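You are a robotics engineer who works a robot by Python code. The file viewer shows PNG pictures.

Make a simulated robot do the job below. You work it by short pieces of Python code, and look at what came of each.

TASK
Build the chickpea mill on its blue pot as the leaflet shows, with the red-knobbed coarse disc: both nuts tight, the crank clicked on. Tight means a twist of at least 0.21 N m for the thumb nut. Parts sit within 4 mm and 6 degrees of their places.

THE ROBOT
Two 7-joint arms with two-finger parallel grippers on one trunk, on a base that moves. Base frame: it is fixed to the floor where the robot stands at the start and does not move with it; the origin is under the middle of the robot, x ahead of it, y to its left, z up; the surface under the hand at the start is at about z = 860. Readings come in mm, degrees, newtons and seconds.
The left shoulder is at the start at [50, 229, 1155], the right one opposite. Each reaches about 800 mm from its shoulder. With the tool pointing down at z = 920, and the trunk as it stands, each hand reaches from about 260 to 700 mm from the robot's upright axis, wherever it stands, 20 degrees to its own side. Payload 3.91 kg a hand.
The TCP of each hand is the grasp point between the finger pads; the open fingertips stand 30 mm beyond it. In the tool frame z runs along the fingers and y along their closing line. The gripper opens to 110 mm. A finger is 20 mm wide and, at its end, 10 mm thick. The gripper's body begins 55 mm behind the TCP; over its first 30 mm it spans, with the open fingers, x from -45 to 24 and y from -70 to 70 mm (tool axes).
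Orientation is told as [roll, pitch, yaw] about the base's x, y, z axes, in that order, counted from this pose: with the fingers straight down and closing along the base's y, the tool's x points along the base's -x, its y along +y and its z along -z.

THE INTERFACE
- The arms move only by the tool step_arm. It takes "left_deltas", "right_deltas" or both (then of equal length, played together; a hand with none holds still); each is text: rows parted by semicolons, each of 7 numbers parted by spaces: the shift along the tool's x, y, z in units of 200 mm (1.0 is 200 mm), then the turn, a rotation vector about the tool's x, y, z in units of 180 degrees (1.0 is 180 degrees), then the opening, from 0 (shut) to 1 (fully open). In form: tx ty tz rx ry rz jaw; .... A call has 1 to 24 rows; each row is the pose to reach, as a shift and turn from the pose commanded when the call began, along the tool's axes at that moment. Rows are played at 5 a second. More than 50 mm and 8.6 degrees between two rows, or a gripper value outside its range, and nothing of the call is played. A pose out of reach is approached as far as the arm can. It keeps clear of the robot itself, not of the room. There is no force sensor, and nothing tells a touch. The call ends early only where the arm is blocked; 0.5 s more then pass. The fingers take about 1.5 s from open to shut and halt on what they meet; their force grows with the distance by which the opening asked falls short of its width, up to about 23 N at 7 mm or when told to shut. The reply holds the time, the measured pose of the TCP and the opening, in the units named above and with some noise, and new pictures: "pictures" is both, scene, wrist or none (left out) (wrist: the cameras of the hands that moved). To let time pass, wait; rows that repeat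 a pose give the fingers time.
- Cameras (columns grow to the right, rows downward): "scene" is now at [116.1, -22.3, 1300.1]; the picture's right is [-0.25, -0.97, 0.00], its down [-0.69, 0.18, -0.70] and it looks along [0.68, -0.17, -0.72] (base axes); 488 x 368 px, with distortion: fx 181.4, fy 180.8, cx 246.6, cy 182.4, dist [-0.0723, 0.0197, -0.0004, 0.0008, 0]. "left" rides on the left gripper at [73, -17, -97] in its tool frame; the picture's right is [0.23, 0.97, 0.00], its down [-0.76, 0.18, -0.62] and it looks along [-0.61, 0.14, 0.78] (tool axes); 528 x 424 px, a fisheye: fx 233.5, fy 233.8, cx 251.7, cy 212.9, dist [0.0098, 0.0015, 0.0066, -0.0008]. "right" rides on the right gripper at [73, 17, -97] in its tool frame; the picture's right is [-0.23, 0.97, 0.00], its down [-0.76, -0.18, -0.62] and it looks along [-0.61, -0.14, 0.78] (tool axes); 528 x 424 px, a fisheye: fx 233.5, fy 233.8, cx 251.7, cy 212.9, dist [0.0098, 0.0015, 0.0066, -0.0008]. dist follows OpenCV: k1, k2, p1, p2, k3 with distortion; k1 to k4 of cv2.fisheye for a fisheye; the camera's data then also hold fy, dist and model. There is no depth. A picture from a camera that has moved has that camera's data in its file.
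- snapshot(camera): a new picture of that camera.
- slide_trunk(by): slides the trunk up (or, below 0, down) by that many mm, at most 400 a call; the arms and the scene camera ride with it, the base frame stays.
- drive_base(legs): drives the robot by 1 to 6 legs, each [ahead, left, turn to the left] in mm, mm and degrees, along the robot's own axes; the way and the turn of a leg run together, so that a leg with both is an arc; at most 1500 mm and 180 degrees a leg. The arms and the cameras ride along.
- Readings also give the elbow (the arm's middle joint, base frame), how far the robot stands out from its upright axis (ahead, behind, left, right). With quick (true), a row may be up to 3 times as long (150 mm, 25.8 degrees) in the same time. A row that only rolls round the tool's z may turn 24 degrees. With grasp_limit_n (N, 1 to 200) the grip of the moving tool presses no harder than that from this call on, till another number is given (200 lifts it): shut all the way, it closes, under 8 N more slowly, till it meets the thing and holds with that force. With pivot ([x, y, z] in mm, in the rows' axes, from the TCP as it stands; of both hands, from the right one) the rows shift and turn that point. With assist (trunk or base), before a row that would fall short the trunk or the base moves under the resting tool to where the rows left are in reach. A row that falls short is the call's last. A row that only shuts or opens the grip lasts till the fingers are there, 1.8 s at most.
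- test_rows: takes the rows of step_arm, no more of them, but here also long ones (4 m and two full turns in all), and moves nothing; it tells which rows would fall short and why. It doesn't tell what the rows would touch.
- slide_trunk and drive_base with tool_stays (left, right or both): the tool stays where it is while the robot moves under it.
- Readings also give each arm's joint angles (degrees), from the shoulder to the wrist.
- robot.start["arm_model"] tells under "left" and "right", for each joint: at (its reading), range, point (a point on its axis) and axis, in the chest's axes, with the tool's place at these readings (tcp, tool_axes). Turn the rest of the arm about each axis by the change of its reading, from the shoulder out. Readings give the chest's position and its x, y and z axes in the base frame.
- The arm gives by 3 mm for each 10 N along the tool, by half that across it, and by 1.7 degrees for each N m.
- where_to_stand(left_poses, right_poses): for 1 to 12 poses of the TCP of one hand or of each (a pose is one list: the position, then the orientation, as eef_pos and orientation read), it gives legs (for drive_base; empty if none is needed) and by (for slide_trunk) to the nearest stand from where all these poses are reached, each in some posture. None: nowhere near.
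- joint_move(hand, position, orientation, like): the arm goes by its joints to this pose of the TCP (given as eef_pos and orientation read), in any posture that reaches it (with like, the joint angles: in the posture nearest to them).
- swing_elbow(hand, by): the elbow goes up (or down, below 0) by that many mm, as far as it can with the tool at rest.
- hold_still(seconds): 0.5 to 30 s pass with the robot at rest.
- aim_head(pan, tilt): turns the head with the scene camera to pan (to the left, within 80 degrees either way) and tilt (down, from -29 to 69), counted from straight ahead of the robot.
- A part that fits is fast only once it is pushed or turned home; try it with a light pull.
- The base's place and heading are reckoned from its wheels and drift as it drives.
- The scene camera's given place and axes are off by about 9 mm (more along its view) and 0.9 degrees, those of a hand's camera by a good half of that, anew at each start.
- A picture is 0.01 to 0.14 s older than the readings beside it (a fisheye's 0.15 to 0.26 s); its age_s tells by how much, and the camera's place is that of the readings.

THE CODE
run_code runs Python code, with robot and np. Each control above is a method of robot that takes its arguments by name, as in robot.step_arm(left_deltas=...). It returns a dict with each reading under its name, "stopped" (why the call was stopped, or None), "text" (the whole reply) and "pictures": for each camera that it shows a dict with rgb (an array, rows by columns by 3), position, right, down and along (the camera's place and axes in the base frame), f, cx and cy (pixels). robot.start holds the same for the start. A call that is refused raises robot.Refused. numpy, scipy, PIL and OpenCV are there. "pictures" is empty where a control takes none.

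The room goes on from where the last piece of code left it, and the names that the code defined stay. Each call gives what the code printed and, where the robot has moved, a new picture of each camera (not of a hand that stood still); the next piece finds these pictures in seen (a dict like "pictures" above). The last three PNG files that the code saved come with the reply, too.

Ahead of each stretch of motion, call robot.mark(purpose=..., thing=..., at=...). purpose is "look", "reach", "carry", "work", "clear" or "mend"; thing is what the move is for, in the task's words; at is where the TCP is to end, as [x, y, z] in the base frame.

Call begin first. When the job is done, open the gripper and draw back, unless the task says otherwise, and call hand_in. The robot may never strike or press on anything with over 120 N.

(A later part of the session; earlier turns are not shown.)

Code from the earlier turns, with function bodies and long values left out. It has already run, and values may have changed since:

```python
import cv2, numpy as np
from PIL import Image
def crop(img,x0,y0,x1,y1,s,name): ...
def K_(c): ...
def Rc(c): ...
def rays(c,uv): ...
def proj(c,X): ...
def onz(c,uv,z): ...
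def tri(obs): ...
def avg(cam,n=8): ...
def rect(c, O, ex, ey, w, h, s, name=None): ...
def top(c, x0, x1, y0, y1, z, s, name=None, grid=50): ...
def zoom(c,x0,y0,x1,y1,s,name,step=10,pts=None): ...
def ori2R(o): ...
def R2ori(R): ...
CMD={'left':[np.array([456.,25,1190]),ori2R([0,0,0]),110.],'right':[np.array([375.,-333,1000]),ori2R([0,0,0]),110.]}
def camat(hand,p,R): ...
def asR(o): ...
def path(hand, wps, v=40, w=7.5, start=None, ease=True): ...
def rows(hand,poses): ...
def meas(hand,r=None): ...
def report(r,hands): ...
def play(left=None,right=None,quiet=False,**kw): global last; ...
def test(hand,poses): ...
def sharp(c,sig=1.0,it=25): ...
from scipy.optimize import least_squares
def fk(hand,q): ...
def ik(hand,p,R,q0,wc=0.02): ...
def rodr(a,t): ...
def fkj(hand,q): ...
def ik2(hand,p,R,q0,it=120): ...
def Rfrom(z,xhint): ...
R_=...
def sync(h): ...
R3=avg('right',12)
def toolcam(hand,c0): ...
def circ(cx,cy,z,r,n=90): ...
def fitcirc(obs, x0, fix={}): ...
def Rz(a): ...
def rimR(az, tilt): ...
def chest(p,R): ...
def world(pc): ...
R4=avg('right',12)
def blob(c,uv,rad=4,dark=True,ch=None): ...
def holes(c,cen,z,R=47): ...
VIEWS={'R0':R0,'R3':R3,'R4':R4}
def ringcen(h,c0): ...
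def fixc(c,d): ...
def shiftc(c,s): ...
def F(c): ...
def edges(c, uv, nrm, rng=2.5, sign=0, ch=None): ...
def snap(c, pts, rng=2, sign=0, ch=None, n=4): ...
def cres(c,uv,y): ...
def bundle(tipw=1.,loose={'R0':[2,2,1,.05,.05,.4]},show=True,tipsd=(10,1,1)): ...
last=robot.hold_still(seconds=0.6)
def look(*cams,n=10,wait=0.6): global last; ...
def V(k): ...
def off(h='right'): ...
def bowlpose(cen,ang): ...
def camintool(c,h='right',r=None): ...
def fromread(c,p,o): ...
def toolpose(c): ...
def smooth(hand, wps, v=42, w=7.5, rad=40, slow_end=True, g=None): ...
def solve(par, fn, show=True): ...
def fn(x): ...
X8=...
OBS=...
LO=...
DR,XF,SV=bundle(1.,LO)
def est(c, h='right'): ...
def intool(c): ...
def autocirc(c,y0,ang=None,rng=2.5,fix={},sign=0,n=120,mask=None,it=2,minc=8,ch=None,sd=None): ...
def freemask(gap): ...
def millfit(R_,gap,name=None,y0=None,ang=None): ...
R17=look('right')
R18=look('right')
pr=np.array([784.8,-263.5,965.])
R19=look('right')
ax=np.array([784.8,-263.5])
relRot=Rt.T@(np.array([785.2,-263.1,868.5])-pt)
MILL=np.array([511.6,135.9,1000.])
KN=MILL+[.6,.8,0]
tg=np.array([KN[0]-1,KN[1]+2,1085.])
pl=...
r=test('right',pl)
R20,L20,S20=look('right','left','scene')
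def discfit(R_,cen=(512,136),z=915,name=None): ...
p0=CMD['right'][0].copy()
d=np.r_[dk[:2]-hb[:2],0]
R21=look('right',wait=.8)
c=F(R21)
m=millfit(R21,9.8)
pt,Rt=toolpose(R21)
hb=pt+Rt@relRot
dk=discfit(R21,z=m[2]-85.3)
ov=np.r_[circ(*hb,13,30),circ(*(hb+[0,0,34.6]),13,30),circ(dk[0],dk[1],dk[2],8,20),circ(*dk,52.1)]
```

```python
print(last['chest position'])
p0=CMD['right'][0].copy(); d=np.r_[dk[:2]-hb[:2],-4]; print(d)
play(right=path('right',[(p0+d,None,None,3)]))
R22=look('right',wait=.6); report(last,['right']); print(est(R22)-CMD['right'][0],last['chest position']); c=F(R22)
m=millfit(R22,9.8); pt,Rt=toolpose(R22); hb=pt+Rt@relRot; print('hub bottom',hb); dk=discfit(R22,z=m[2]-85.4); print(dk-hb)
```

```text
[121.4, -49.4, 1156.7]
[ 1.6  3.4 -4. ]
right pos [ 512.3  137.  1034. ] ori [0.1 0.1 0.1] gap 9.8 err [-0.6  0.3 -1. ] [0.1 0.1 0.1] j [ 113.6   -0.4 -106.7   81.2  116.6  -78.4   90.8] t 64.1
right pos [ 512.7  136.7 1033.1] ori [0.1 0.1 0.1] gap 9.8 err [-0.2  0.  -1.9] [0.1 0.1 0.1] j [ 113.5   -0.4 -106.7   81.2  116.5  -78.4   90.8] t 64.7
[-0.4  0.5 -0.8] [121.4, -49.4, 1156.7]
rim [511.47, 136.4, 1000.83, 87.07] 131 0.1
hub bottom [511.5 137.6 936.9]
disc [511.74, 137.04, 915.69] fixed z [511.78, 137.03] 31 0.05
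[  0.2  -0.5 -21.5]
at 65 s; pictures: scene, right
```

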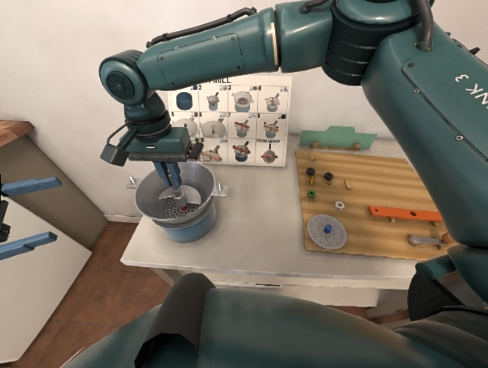

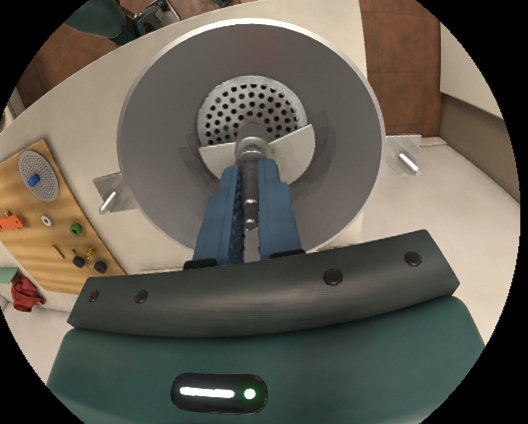

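```python
def rotcheck(tag):
    global R_
    R_=look('right'); report(last,['right'])
    m=millfit(R_,9.8); pt,Rt=toolpose(R_); hb=pt+Rt@relRot; dk=discfit(R_,z=m[2]-85.3); 
    a=R22['rgb'][140:235,240:262].astype(float); b=R_['rgb'][140:235,240:262].astype(float)
    print(tag,'disc-hub',dk-hb,'shaft top px',blob(R22,[249.7,220],3.5,dark=False),blob(R_,[249.7,220],3.5,dark=False)); return dk-hb
p0=CMD['right'][0].copy()
play(right=path('right',[(p0+[0.1,-0.3,-10],None,None,3)]),quiet=True)
d=rotcheck('half')
if d[2]>-12.6:
    p0=CMD['right'][0].copy()
    play(right=path('right',[(p0+[0,0,d[2]-0.7],None,None,3)]),quiet=True)
    d=rotcheck('down')
zoom(R_,180,70,330,240,6,'a.png',10)
```

```text
right pos [ 512.2  136.3 1024.7] ori [0.1 0.1 0.1] gap 9.8 err [-0.8 -0.1 -0.3] [0.1 0.1 0.1] j [ 112.7   -0.3 -107.3   81.8  115.7  -77.4   91.2] t 66.5
rim [511.0, 134.97, 1000.47, 87.07] 123 0.09
disc [511.26, 135.63, 915.51] fixed z [511.32, 135.61] 27 0.05
half disc-hub [  0.1   0.6 -11.9] shaft top px [249.3 220.4] [249.2 220.5]
right pos [ 512.9  136.2 1012.9] ori [-0.2  0.   0.1] gap 9.8 err [-0.1 -0.2  0.5] [-0.2 -0.   0.1] j [ 111.5   -0.8 -107.9   81.7  114.6  -76.5   91.6] t 68.4
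rim [511.52, 135.7, 1000.05, 87.07] 107 0.1
disc [512.26, 136.39, 914.62] fixed z [512.24, 136.4] 24 0.04
down disc-hub [ 0.2 -0.8 -0.5] shaft top px [249.3 220.4] [249.1 220.4]
at 68 s; pictures: scene, right, a.png
```

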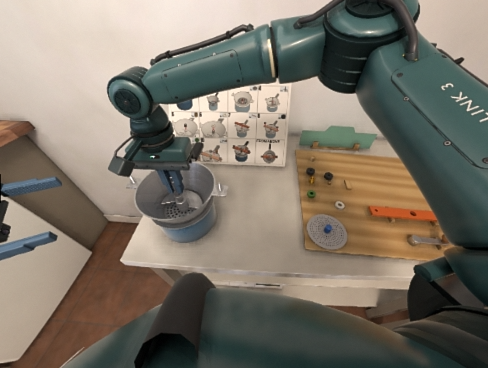

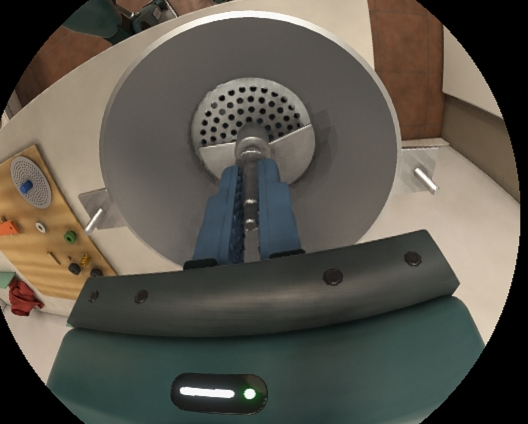

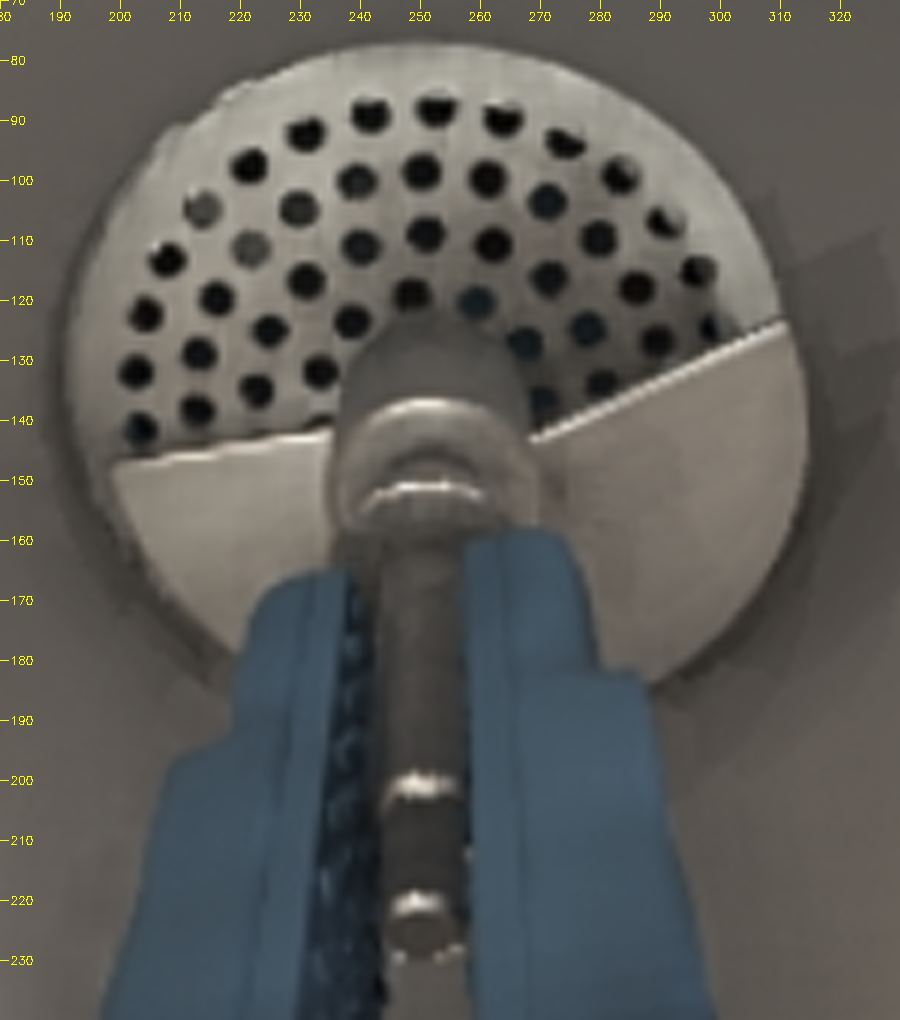

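```python
p0=CMD['right'][0].copy()
robot.mark(purpose='clear',thing='paddle',at=list(p0+[0,0,62]))
play(right=path('right',[(None,None,26)]),quiet=True)
play(right=path('right',[(p0+[0,0,62],None,40,25)]))
R23,L23,S23=look('right','left','scene'); report(last,['right']); VIEWS['R23']=R23; c=F(R23)
m=millfit(R23,40.5); dk=discfit(R23,z=m[2]-85.3)
ov=np.r_[circ(*(dk+[0,0,34.6]),13,30),circ(*(dk+[0,0,55]),12,30),circ(*(dk+[0,0,113]),3.5,20),circ(*(dk+[0,0,100]),5,20)]
zoom(R23,200,90,310,200,9,'a.png',10,proj(c,ov))
zoom(L23,215,60,285,150,10,'b.png',10,proj(fixc(L23,X8['dL']),ov))
# the spring in earlier views
a=zoom(R3,262,190,296,228,14,None); b=zoom(R4,266,202,300,240,14,None); d=zoom(R18,237,0,271,38,14,None)
Image.fromarray(np.hstack([a,b,d])).save('c.png')
```

```text
right pos [ 511.8  136.9 1075. ] ori [-0.2  0.   0. ] gap 40.4 err [-1.2  0.5  0.6] [-0.2  0.   0. ] j [ 116.7   -0.2 -103.6   79.   119.   -83.1   89.7] t 70.0
right pos [ 511.7  137.  1074.9] ori [-0.2  0.   0. ] gap 40.4 err [-1.3  0.6  0.5] [-0.2  0.   0. ] j [ 116.7   -0.2 -103.6   79.   119.   -83.1   89.7] t 70.6
rim [512.01, 135.21, 1001.16, 87.07] 142 0.1
disc [512.79, 135.88, 915.35] fixed z [512.73, 135.92] 24 0.04
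at 71 s; pictures: scene, right, a.png, b.png, c.png
```

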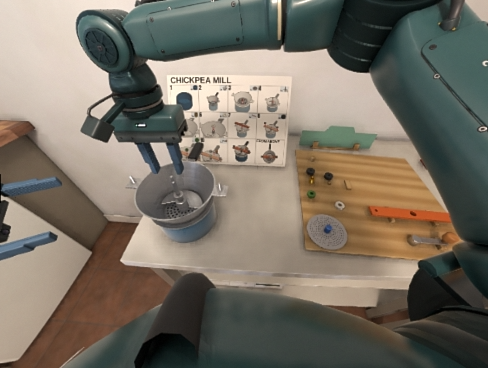

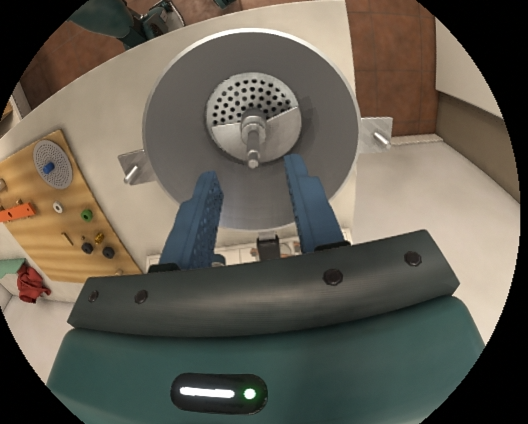

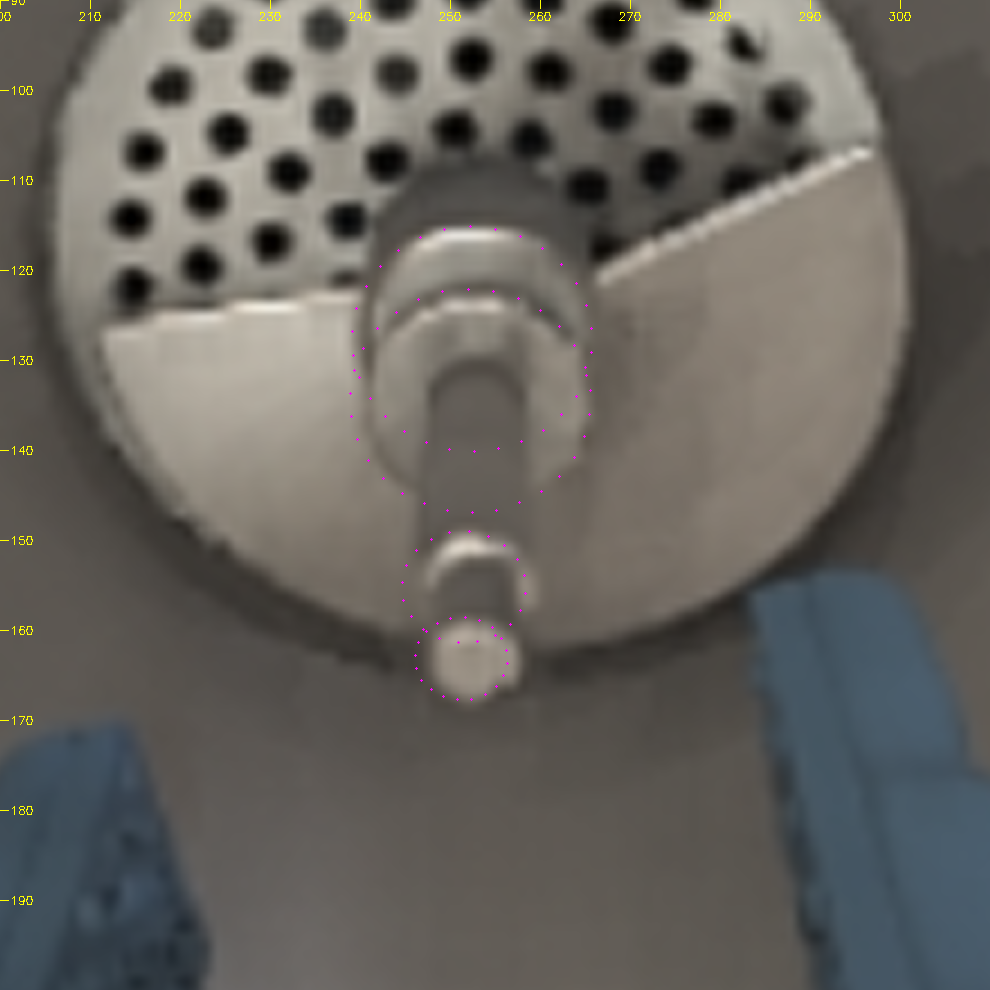

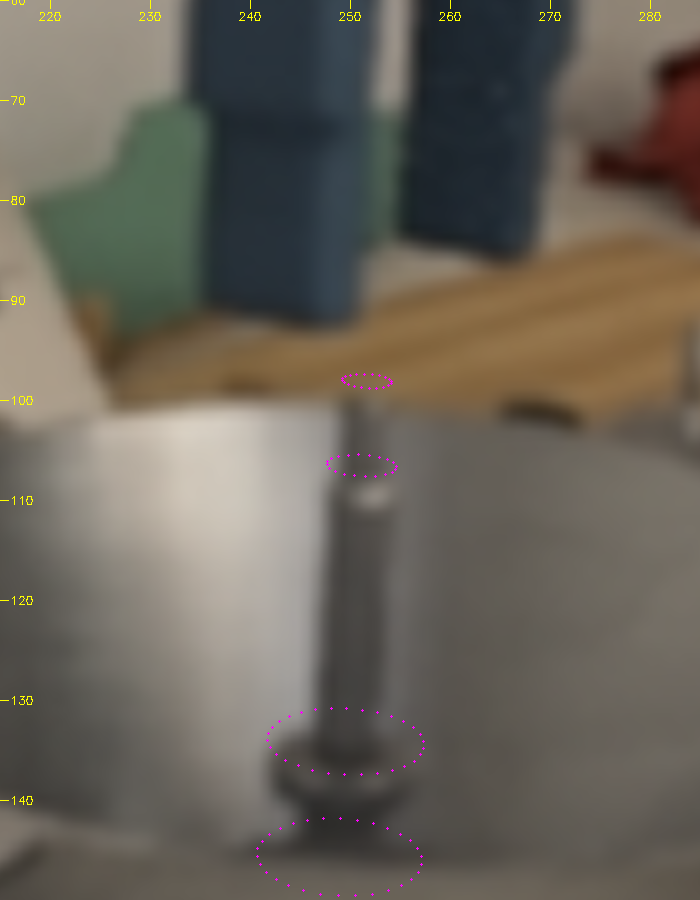

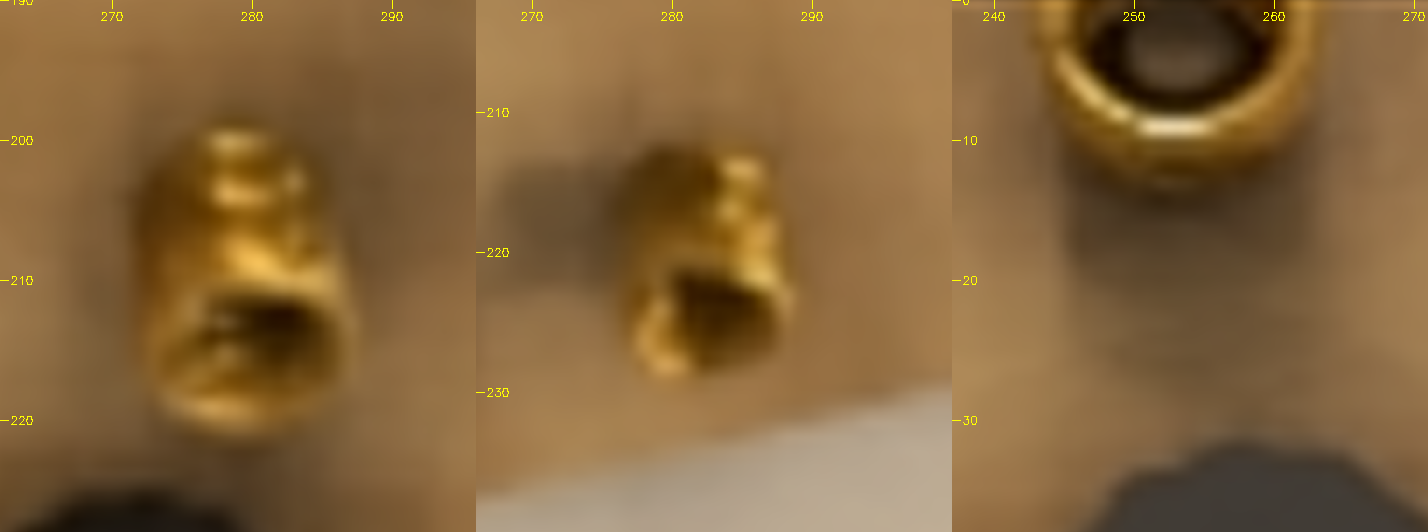

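```python
SH=onz(c,[[252.3,163.3]],dk[2]+112.5)[0]; print('shaft top',SH,'rel rim',SH-m)
c3,c4=V('R3'),V('R4')
st,e=tri([(c3,[279.7,215]),(c4,[282.8,224.5]),(F(R18),[253.3,1.5])]); print('spring top',st,e)
print('spring base',tri([(c3,[278.5,205.3]),(c4,[281.5,217.5])]))
print('width',np.linalg.norm(np.diff(onz(c3,[[272.3,215],[287.2,215]],st[2]),axis=0)))
ps=np.array([st[0],st[1],905.])
pl=smooth('right',[([560,30,1078],None,40),([ps[0]-5,ps[1]+20,985],None,40),(ps+[0,0,42],None,40)],v=45,rad=40)
r=test('right',pl); assert 'every row' in r['text']
robot.mark(purpose='reach',thing='spring',at=list(ps))
play(right=pl)
R24=look('right'); report(last,['right']); VIEWS['R24']=R24; c=F(R24); print(est(R24)-CMD['right'][0])
zoom(R24,200,110,310,220,10,'a.png',10,proj(c,np.r_[circ(*st,8,24),circ(st[0],st[1],868,8,24)]))
```

```text
shaft top [ 513.2  136.6 1028.4] rel rim [ 1.2  1.4 27.2]
spring top [ 665.9 -233.6  889.2] [0.4, 0.1, 0.4]
spring base (array([ 666.2, -232.8,  871.1]), [0.6, 0.6])
width 17.240634719249236
every row is in reach
right pos [ 666.2 -232.3  947.9] ori [ 0.  -0.1  0.2] gap 40.4 err [0.3 1.3 0.9] [ 0.  -0.1  0.2] j [ 110.5   56.2 -121.4   96.4  100.   -74.9   51.3] t 73.2
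right pos [ 666.6 -232.6  947.8] ori [-0.1 -0.1  0.1] gap 40.4 err [0.7 1.  0.8] [-0.1 -0.1  0.1] j [ 110.4   56.  -121.3   96.2   99.9  -75.    51.3] t 73.8
[0.3 1.1 1.4]
at 74 s; pictures: scene, right, a.png
```

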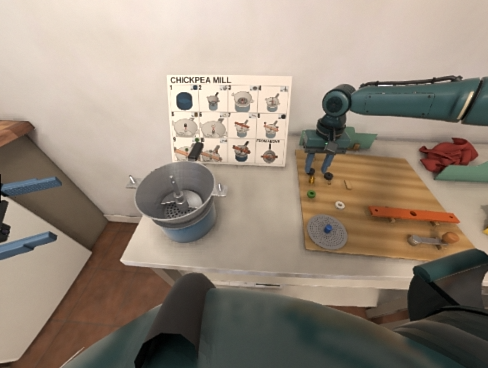

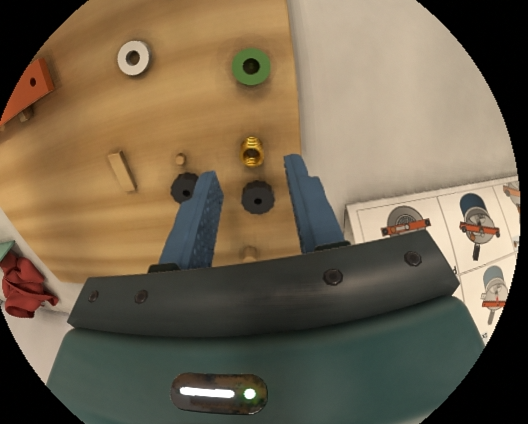

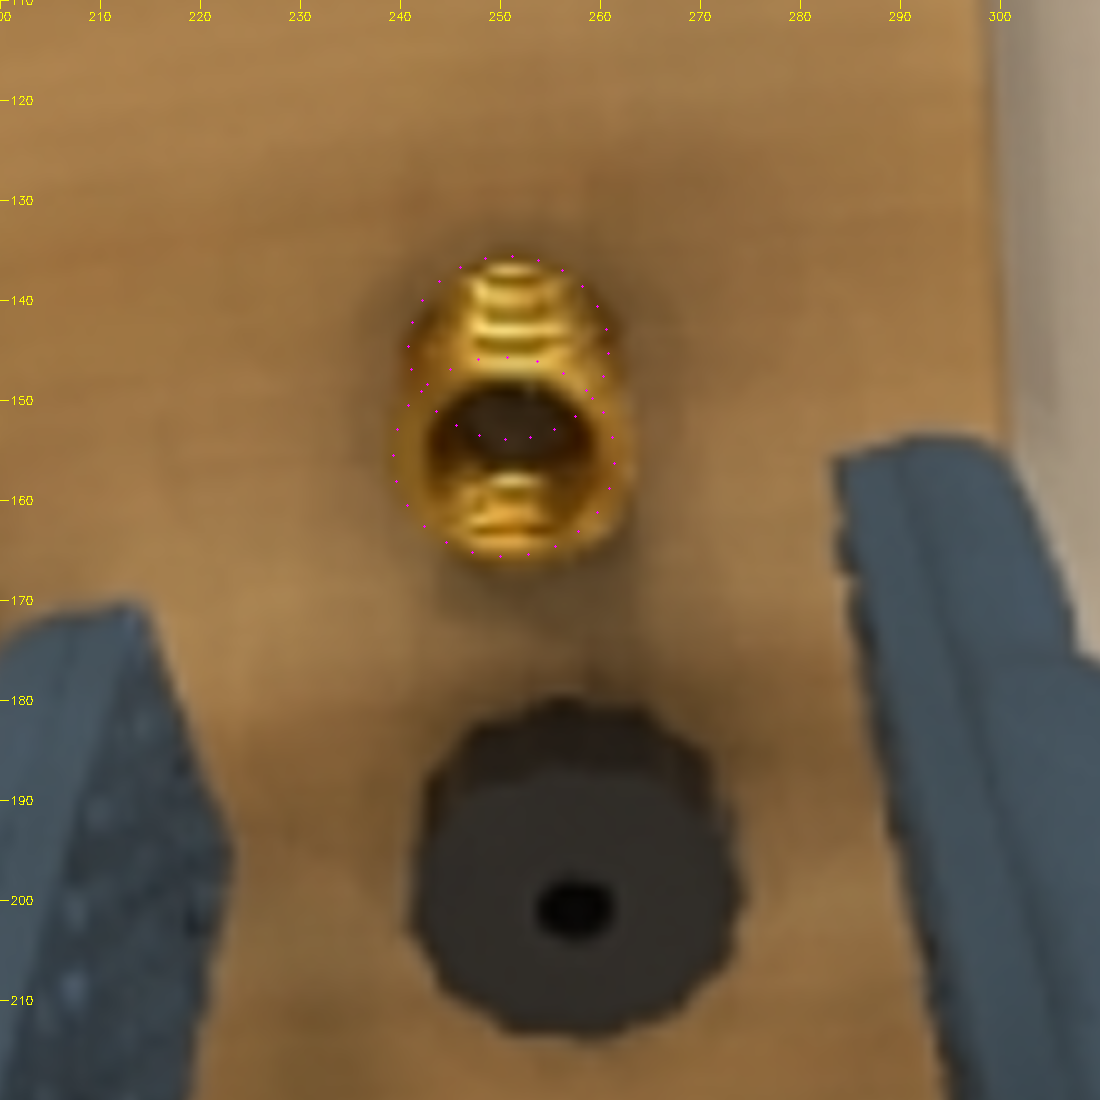

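```python
sp=onz(c,[[251.2,155.7]],890)[0]; print(sp)
for k,uv,rad in (('washer',[133.3,58],10),('collar',[251,66],11.5),('nutB',[257.5,200.7],6),('barL',[32.7,82],6.5)):
    b=blob(R24,uv,rad); print(k,b,proj(c,XF[k])); OBS.append(('R24',k,b,1))
ps=np.array([sp[0]-.3,sp[1]-.5,902.5])
play(right=path('right',[(ps+[0,0,12],None,32,17),(ps,None,29,7),(None,None,0)]))
R25=look('right'); report(last,['right']); print(est(R25)-CMD['right'][0]); c=F(R25)
zoom(R25,200,130,310,240,10,'a.png',10,proj(c,np.r_[circ(*sp,8.7,24),circ(sp[0],sp[1],868,8.7,24)]))
```

```text
[ 665.5 -232.9  890. ]
washer [132.4  57.4] [[132.9  56.4]]
collar [250.8  65.8] [[251.2  65.6]]
nutB [257.5 200.9] [[257.  201.1]]
barL [32.5 81.7] [[32.4 80. ]]
right pos [ 665.8 -232.4  902.8] ori [-0.1  0.   0.2] gap 17.8 err [0.6 1.  0.3] [-0.1 -0.   0.2] j [ 104.6   55.1 -122.    95.    97.   -69.7   51.8] t 75.3
right pos [ 665.8 -232.4  902.8] ori [-0.1  0.   0.2] gap 17.8 err [0.6 1.  0.3] [-0.1 -0.   0.2] j [ 104.6   55.1 -122.    95.    97.   -69.7   51.8] t 75.9
[0.  1.8 1. ]
at 76 s; pictures: scene, right, a.png
```

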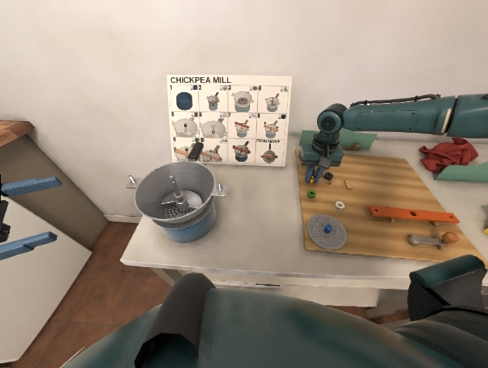

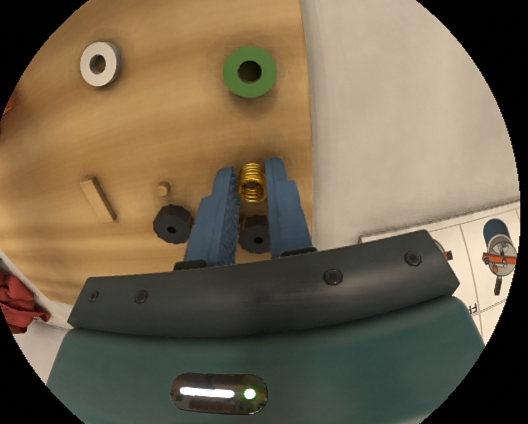

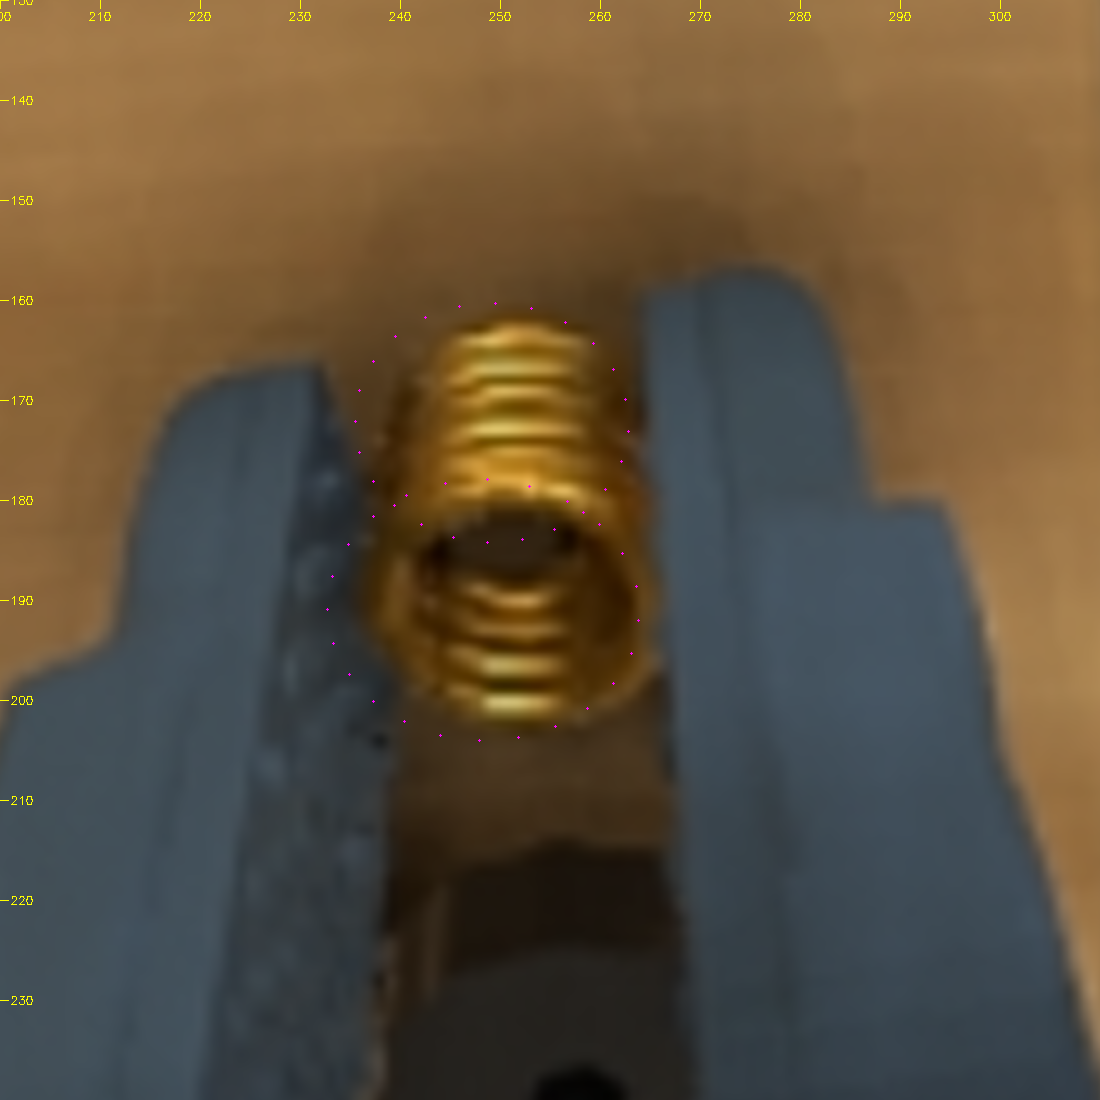

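```python
ct=intool(R25); pt,Rt=toolpose(R25)
print(onz(ct,[[251.3,190.3]],13.5),onz(ct,[[251.6,162.3]],34.5),Rt.T@(np.array([*sp[:2],868.5])-pt))
relS=np.array([-.3,0.1,34.5])
p0=CMD['right'][0].copy(); tg=np.array([512.3,136.3,1072.])
pl=smooth('right',[(p0+[0,0,60],None,None),([590,-50,1085],None,None),([tg[0],tg[1],1085],None,None),(tg,None,None)],v=45,rad=30)
r=test('right',pl); assert 'every row' in r['text']
robot.mark(purpose='carry',thing='spring',at=[tg[0],tg[1],1005])
play(right=pl)
R26,L26=look('right','left'); report(last,['right']); c=F(R26)
m=millfit(R26,17.8); pt,Rt=toolpose(R26); sb=pt+Rt@relS; sh_=m+[1.0,1.3,27.5]; print('spring bottom',sb,'shaft',sh_,sh_-sb)
zoom(R26,200,110,310,220,9,'a.png',10,proj(c,np.r_[circ(*sb,8.7,24),circ(*sh_,3.5,16),circ(*(sh_-[0,0,13]),5,16)]))
zoom(L26,215,60,285,150,10,'b.png',10,proj(fixc(L26,X8['dL']),np.r_[circ(*sb,8.7,24),circ(*sh_,3.5,16),circ(*(sh_-[0,0,13]),5,16)]))
```

```text
[[ 0.   0.2 13.5]] [[ 6.7  1.7 34.5]] [-0.7 -1.6 35.5]
every row is in reach
right pos [ 512.1  137.8 1072.1] ori [-0.1  0.   0.2] gap 17.8 err [-0.2  1.5  0.1] [-0.1 -0.   0.2] j [ 117.3   -0.7 -104.9   78.9  120.1  -82.    89.2] t 79.1
right pos [ 512.3  137.5 1072. ] ori [-0.1  0.   0.2] gap 17.8 err [0.  1.2 0. ] [-0.1 -0.   0.2] j [ 117.3   -0.6 -104.9   78.9  120.1  -82.    89.2] t 79.7
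rim [511.18, 135.47, 999.93, 87.07] 140 0.1
spring bottom [ 511.7  137.3 1038. ] shaft [ 512.2  136.8 1027.4] [  0.4  -0.5 -10.5]
at 80 s; pictures: scene, right, a.png, b.png
```

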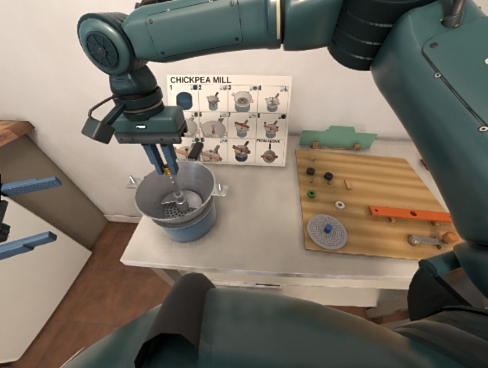

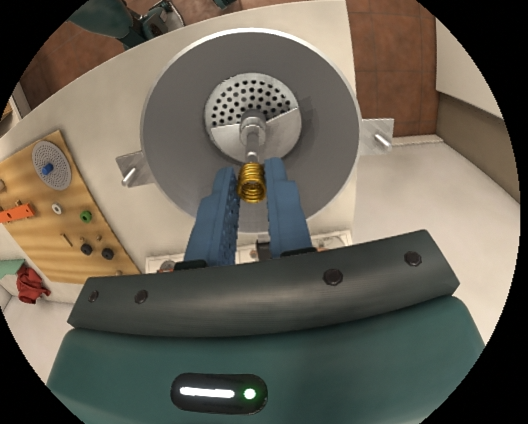

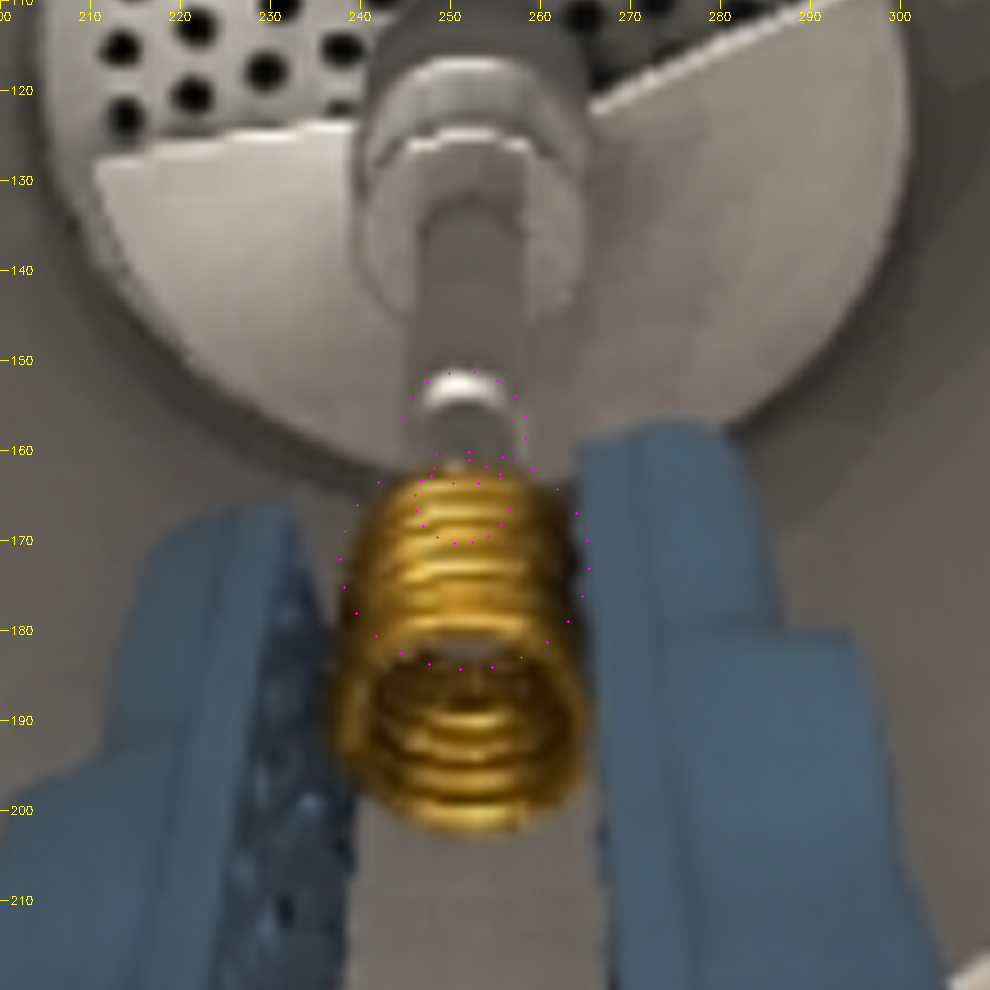

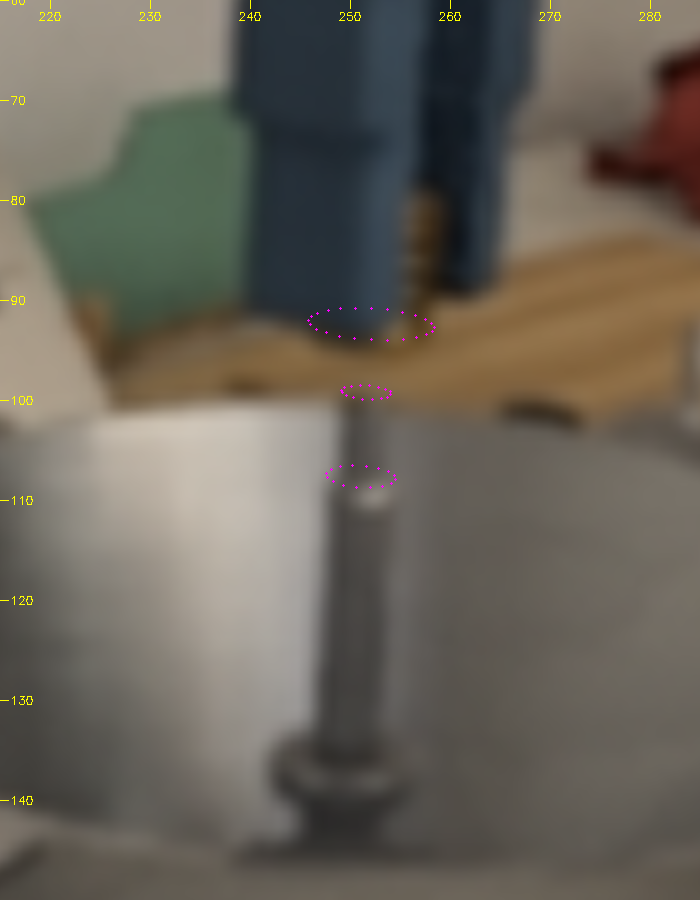

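```python
def patchshift(A,B,x0,y0,x1,y1):
    a=cv2.cvtColor(A['rgb'],cv2.COLOR_RGB2GRAY).astype(np.float32); b=cv2.cvtColor(B['rgb'],cv2.COLOR_RGB2GRAY).astype(np.float32)
    s=4; t=cv2.resize(a[y0:y1,x0:x1],None,fx=s,fy=s,interpolation=cv2.INTER_CUBIC); w=cv2.resize(b[y0-6:y1+6,x0-6:x1+6],None,fx=s,fy=s,interpolation=cv2.INTER_CUBIC)
    r=cv2.matchTemplate(w,t,cv2.TM_CCOEFF_NORMED); j=np.unravel_index(r.argmax(),r.shape); return (j[1]/s-6,j[0]/s-6,round(float(r.max()),2))
p0=CMD['right'][0].copy()
play(right=path('right',[(p0+[.4,-.4,-6],None,None,6),(p0+[.4,-.4,-36],None,None,6)]),quiet=True)
R_=look('right'); report(last,['right']); m=millfit(R_,17.8); pt,Rt=toolpose(R_); sb=pt+Rt@relS; d=m+[1,1.3,-30.3]-sb; print(d,patchshift(R26,R_,240,163,263,180))
zoom(R_,200,110,310,240,7,'a.png',10)
if d[2]>-35:
    p0=CMD['right'][0].copy()
    play(right=path('right',[(p0+[d[0]*.5,d[1]*.5,d[2]+6],None,None,9),(p0+[d[0]*.5,d[1]*.5,d[2]],None,None,3)]),quiet=True)
    R_=look('right'); report(last,['right']); m=millfit(R_,17.8); pt,Rt=toolpose(R_); sb=pt+Rt@relS; d=m+[1,1.3,-30.3]-sb; print(d,patchshift(R26,R_,240,163,263,180))
    zoom(R_,200,110,310,240,7,'b.png',10)
```

```text
right pos [ 513.5  136.7 1034.2] ori [-0.1  0.   0.2] gap 17.8 err [ 0.8  0.8 -1.8] [-0.1 -0.   0.2] j [ 113.8   -0.5 -107.    81.   116.9  -78.4   90.5] t 82.0
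rim [510.89, 136.29, 1001.19, 87.07] 129 0.1
[ -1.1   0.6 -30.5] (np.float64(0.0), np.float64(0.0), 0.96)
right pos [ 511.1  136.5 1005.6] ori [0.  0.  0.2] gap 17.8 err [-1.   0.3  0.1] [0.  0.  0.2] j [ 111.8   -1.  -109.5   82.2  115.3  -74.7   91.5] t 83.8
rim [511.74, 135.5, 1000.7, 87.07] 99 0.09
[ 0.4  0.3 -2. ] (np.float64(0.0), np.float64(0.0), 0.97)
at 84 s; pictures: scene, right, a.png, b.png
```

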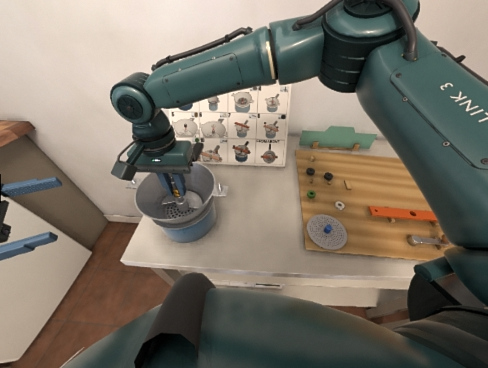

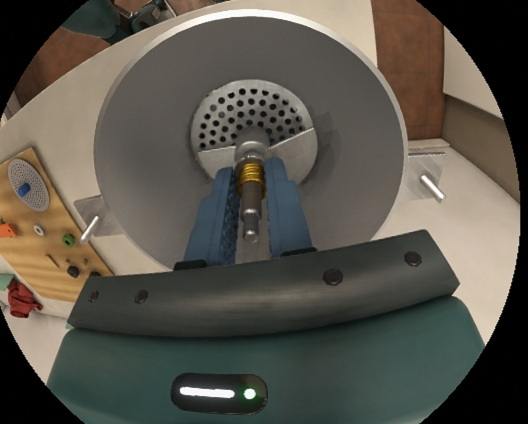

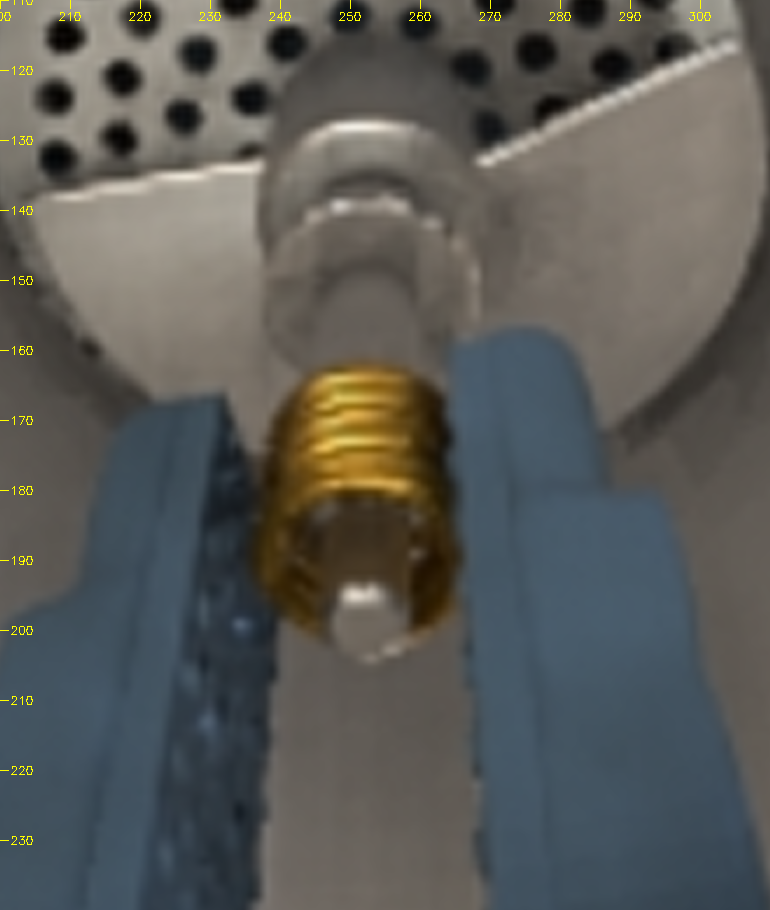

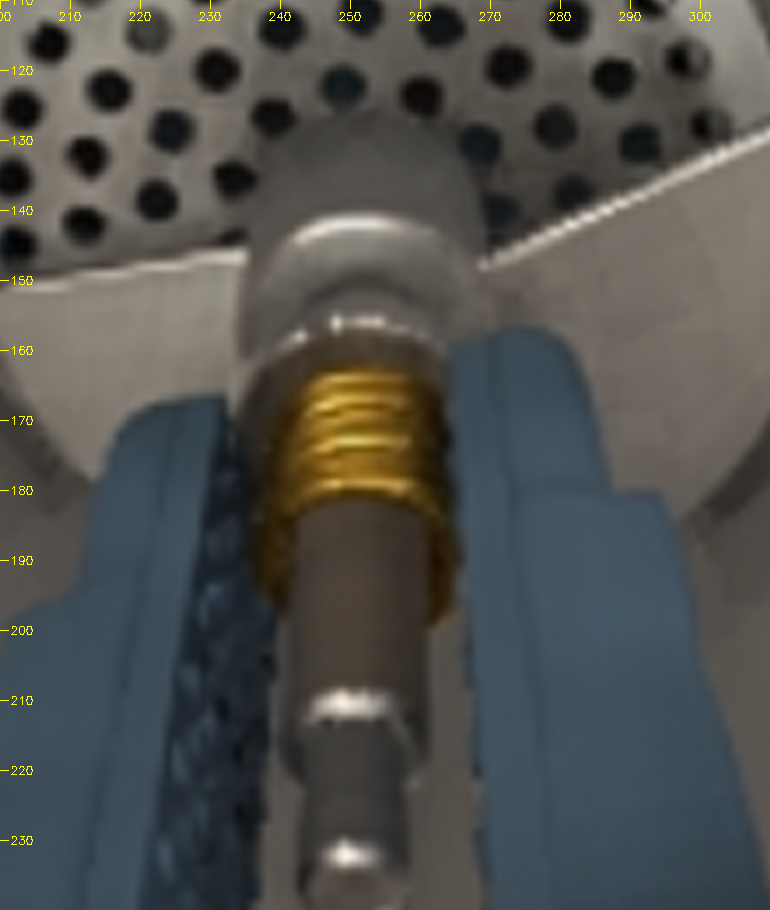

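```python
p0=CMD['right'][0].copy()
play(right=path('right',[(p0+[0,0,-2.3],None,None,3),(None,None,30)]),quiet=True)
robot.mark(purpose='clear',thing='spring',at=list(p0+[0,0,70]))
play(right=path('right',[(p0+[0,0,70],None,44,28)]))
R27,L27=look('right','left'); report(last,['right']); m=millfit(R27,44); c=F(R27)
zoom(R27,200,90,310,200,7,'a.png',10)
pt,Rt=toolpose(R27); g=last['right_finger_gap']/2
tipsW=[pt+Rt@np.array([x,s*(g+y),30]) for s in (1,-1) for x in (-10,10) for y in (0,10)]
sh_=m+[1,1.3,27.5]
zoom(L27,215,60,285,150,10,'b.png',10,proj(fixc(L27,X8['dL']),np.r_[tipsW,circ(*sh_,3.5,16),circ(*(sh_-[0,0,13]),5,16),circ(*m,90.55)]))
VIEWS.update(R25=R25,R18=R18,R19=R19)
for k,f,uv,rad in (('R25','washer',[97.5,63],11),('R25','collar',[249.7,71],15),('R25','nutA',[171.3,229.3],7),('R19','nutA',[178,37],7),('R19','nutB',[263.7,43.5],7),('R18','nutA',[194.3,39.7],5.5),('R18','nutB',[259.3,46.3],5.5)):
    b=blob(VIEWS[k],uv,rad); print(k,f,b); OBS.append((k,f,b,1 if f!='washer' else .4))
for k in ('R24','R25','R18','R19'): LO[k]=[.7,.7,.8,.1,.1,.1]
DR2,XF,SV=bundle(1.,LO)
```

```text
right pos [ 512.8  135.9 1076.9] ori [ 0.1 -0.1  0.2] gap 44.0 err [ 0.7 -0.3  1.4] [ 0.1 -0.1  0.2] j [ 117.6    0.  -104.6   79.5  120.1  -82.1   89.3] t 85.7
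right pos [ 513.   135.9 1077.1] ori [ 0.1 -0.1  0.2] gap 44.0 err [ 0.9 -0.3  1.6] [ 0.1 -0.1  0.2] j [ 117.6   -0.1 -104.6   79.3  120.1  -82.2   89.2] t 86.3
rim [511.8, 134.85, 999.42, 87.07] 142 0.09
R25 washer [97.2 63.7]
R25 collar [249.4  71. ]
R25 nutA [171.1 229.6]
R19 nutA [177.6  36.8]
R19 nutB [263.5  43.1]
R18 nutA [193.8  40.4]
R18 nutB [258.9  46.1]
d [ 0.86  1.63  3.74 -0.08 -0.43 -0.36] sd [0.36 1.29 1.58 0.12 0.13 0.1 ] chi2 72.42240173789999 n 607 cam in tool [ 68.79  17.31 -94.8 ]
tip dz,dx,dy [-1.56 -0.16  0.73] [2.04 0.19 0.3 ] res [ 0.1   0.34 -0.35 -0.61 -0.26  0.05  0.38  0.65  0.04 -0.32  0.14  0.02]
R0 [ 0.7   0.55 -0.08 -0.   -0.01  0.44]
R12 [-0.01 -0.29  0.18 -0.    0.   -0.01]
R18 [ 0.38  0.57  0.04  0.05 -0.03  0.01]
R19 [-0.67 -0.02 -0.03 -0.    0.04 -0.01]
R24 [-0.25  0.41  0.28  0.03 -0.01 -0.13]
R25 [ 0.41 -0.75 -0.3  -0.02 -0.02 -0.01]
R3 [-0.28  0.34  2.15 -0.04  0.    0.04]
R4 [ 0.28 -0.12 -0.06 -0.04 -0.04  0.01]
R5 [-0.05 -0.08 -0.5   0.03  0.    0.07]
barL [ 542.8 -390.2  887.6]
barM [ 534.2 -494.3  887.2]
barR [ 525.5 -596.8  888.3]
blade [ 780.5 -310.2  872.4]
collar [ 604.  -218.5  883.1]
nutA [ 687.6 -294.6  884.1]
nutB [ 709.5 -237.7  884.1]
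redtop [ 476.3 -353.7  888.1]
studNbase [ 598.7 -519.5  957.8]
studNtop [ 598.9 -520.6  978.9]
washer [ 570.1 -298.8  873.5]
rim [ 702.9 -527.3  958.2   90.5]
hole [ 703.2 -527.5  870.8   43.8]
disc z 870.6921852196587
at 86 s; pictures: scene, right, a.png, b.png
```

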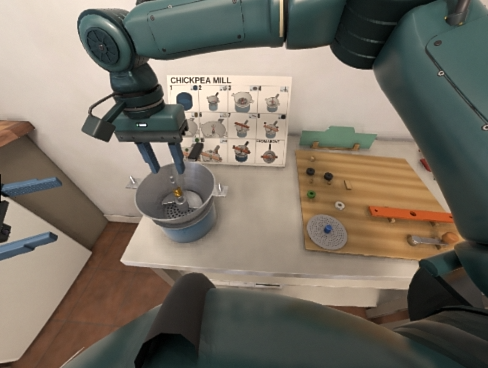

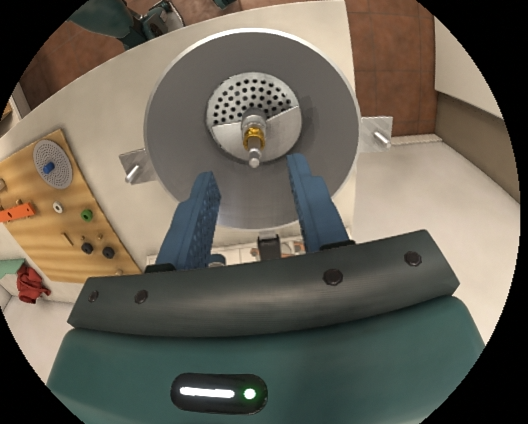

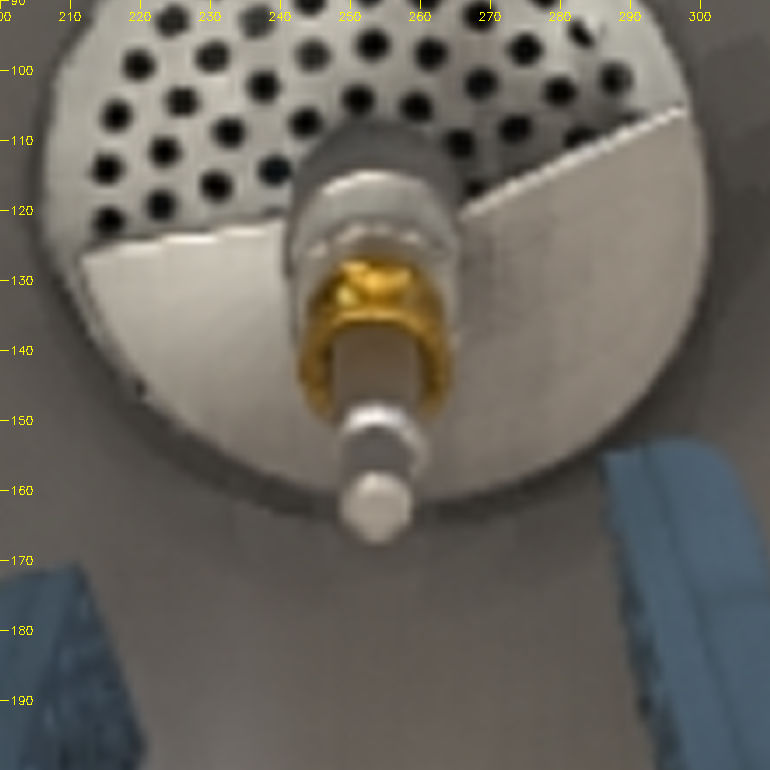

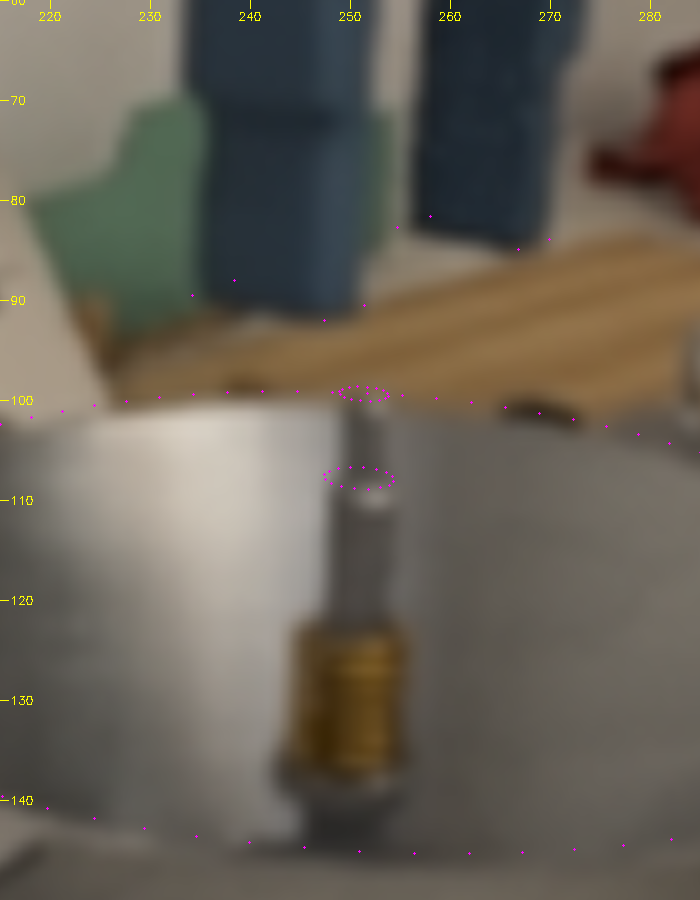

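```python
pw_=np.array([570.1,-298.8,897.8])
pl=smooth('right',[([535,10,1082],None,44),([pw_[0]-2,pw_[1]+25,975],None,44),(pw_+[0,0,24],None,44)],v=45,rad=40)
r=test('right',pl); assert 'every row' in r['text']
robot.mark(purpose='reach',thing='washer',at=list(pw_))
play(right=pl)
R28=look('right'); report(last,['right']); VIEWS['R28']=R28; c=F(R28); print(est(R28)-CMD['right'][0])
y,e,r=autocirc(c,[*XF['washer'],13.2],[(290,70)],3,{2:873.5},sign=-1); print(y,len(e),r)
y2,e2,r=autocirc(c,[*XF['washer'],5.6],None,2.5,{2:873.5},sign=1,n=40); print(y2,len(e2),r)
zoom(R28,210,120,300,200,12,'a.png',10,np.r_[e,e2])
```

```text
every row is in reach
right pos [ 570.7 -297.   924.5] ori [0.1 0.  0.2] gap 44.0 err [0.6 1.8 2.7] [0.1 0.  0.2] j [ 115.1   77.9 -126.4  118.2   89.1  -77.1   54.3] t 89.1
right pos [ 570.5 -297.   924.5] ori [0.1 0.  0.2] gap 44.0 err [0.4 1.8 2.7] [0.1 0.  0.2] j [ 115.1   77.9 -126.4  118.3   89.   -77.2   54.4] t 89.7
[0.7 1.9 2.4]
[ 570.1 -298.4  873.5   13.2] 47 0.07404895846326728
[ 570.3 -298.4  873.5    5.9] 40 0.13241556613040428
at 90 s; pictures: scene, right, a.png
```

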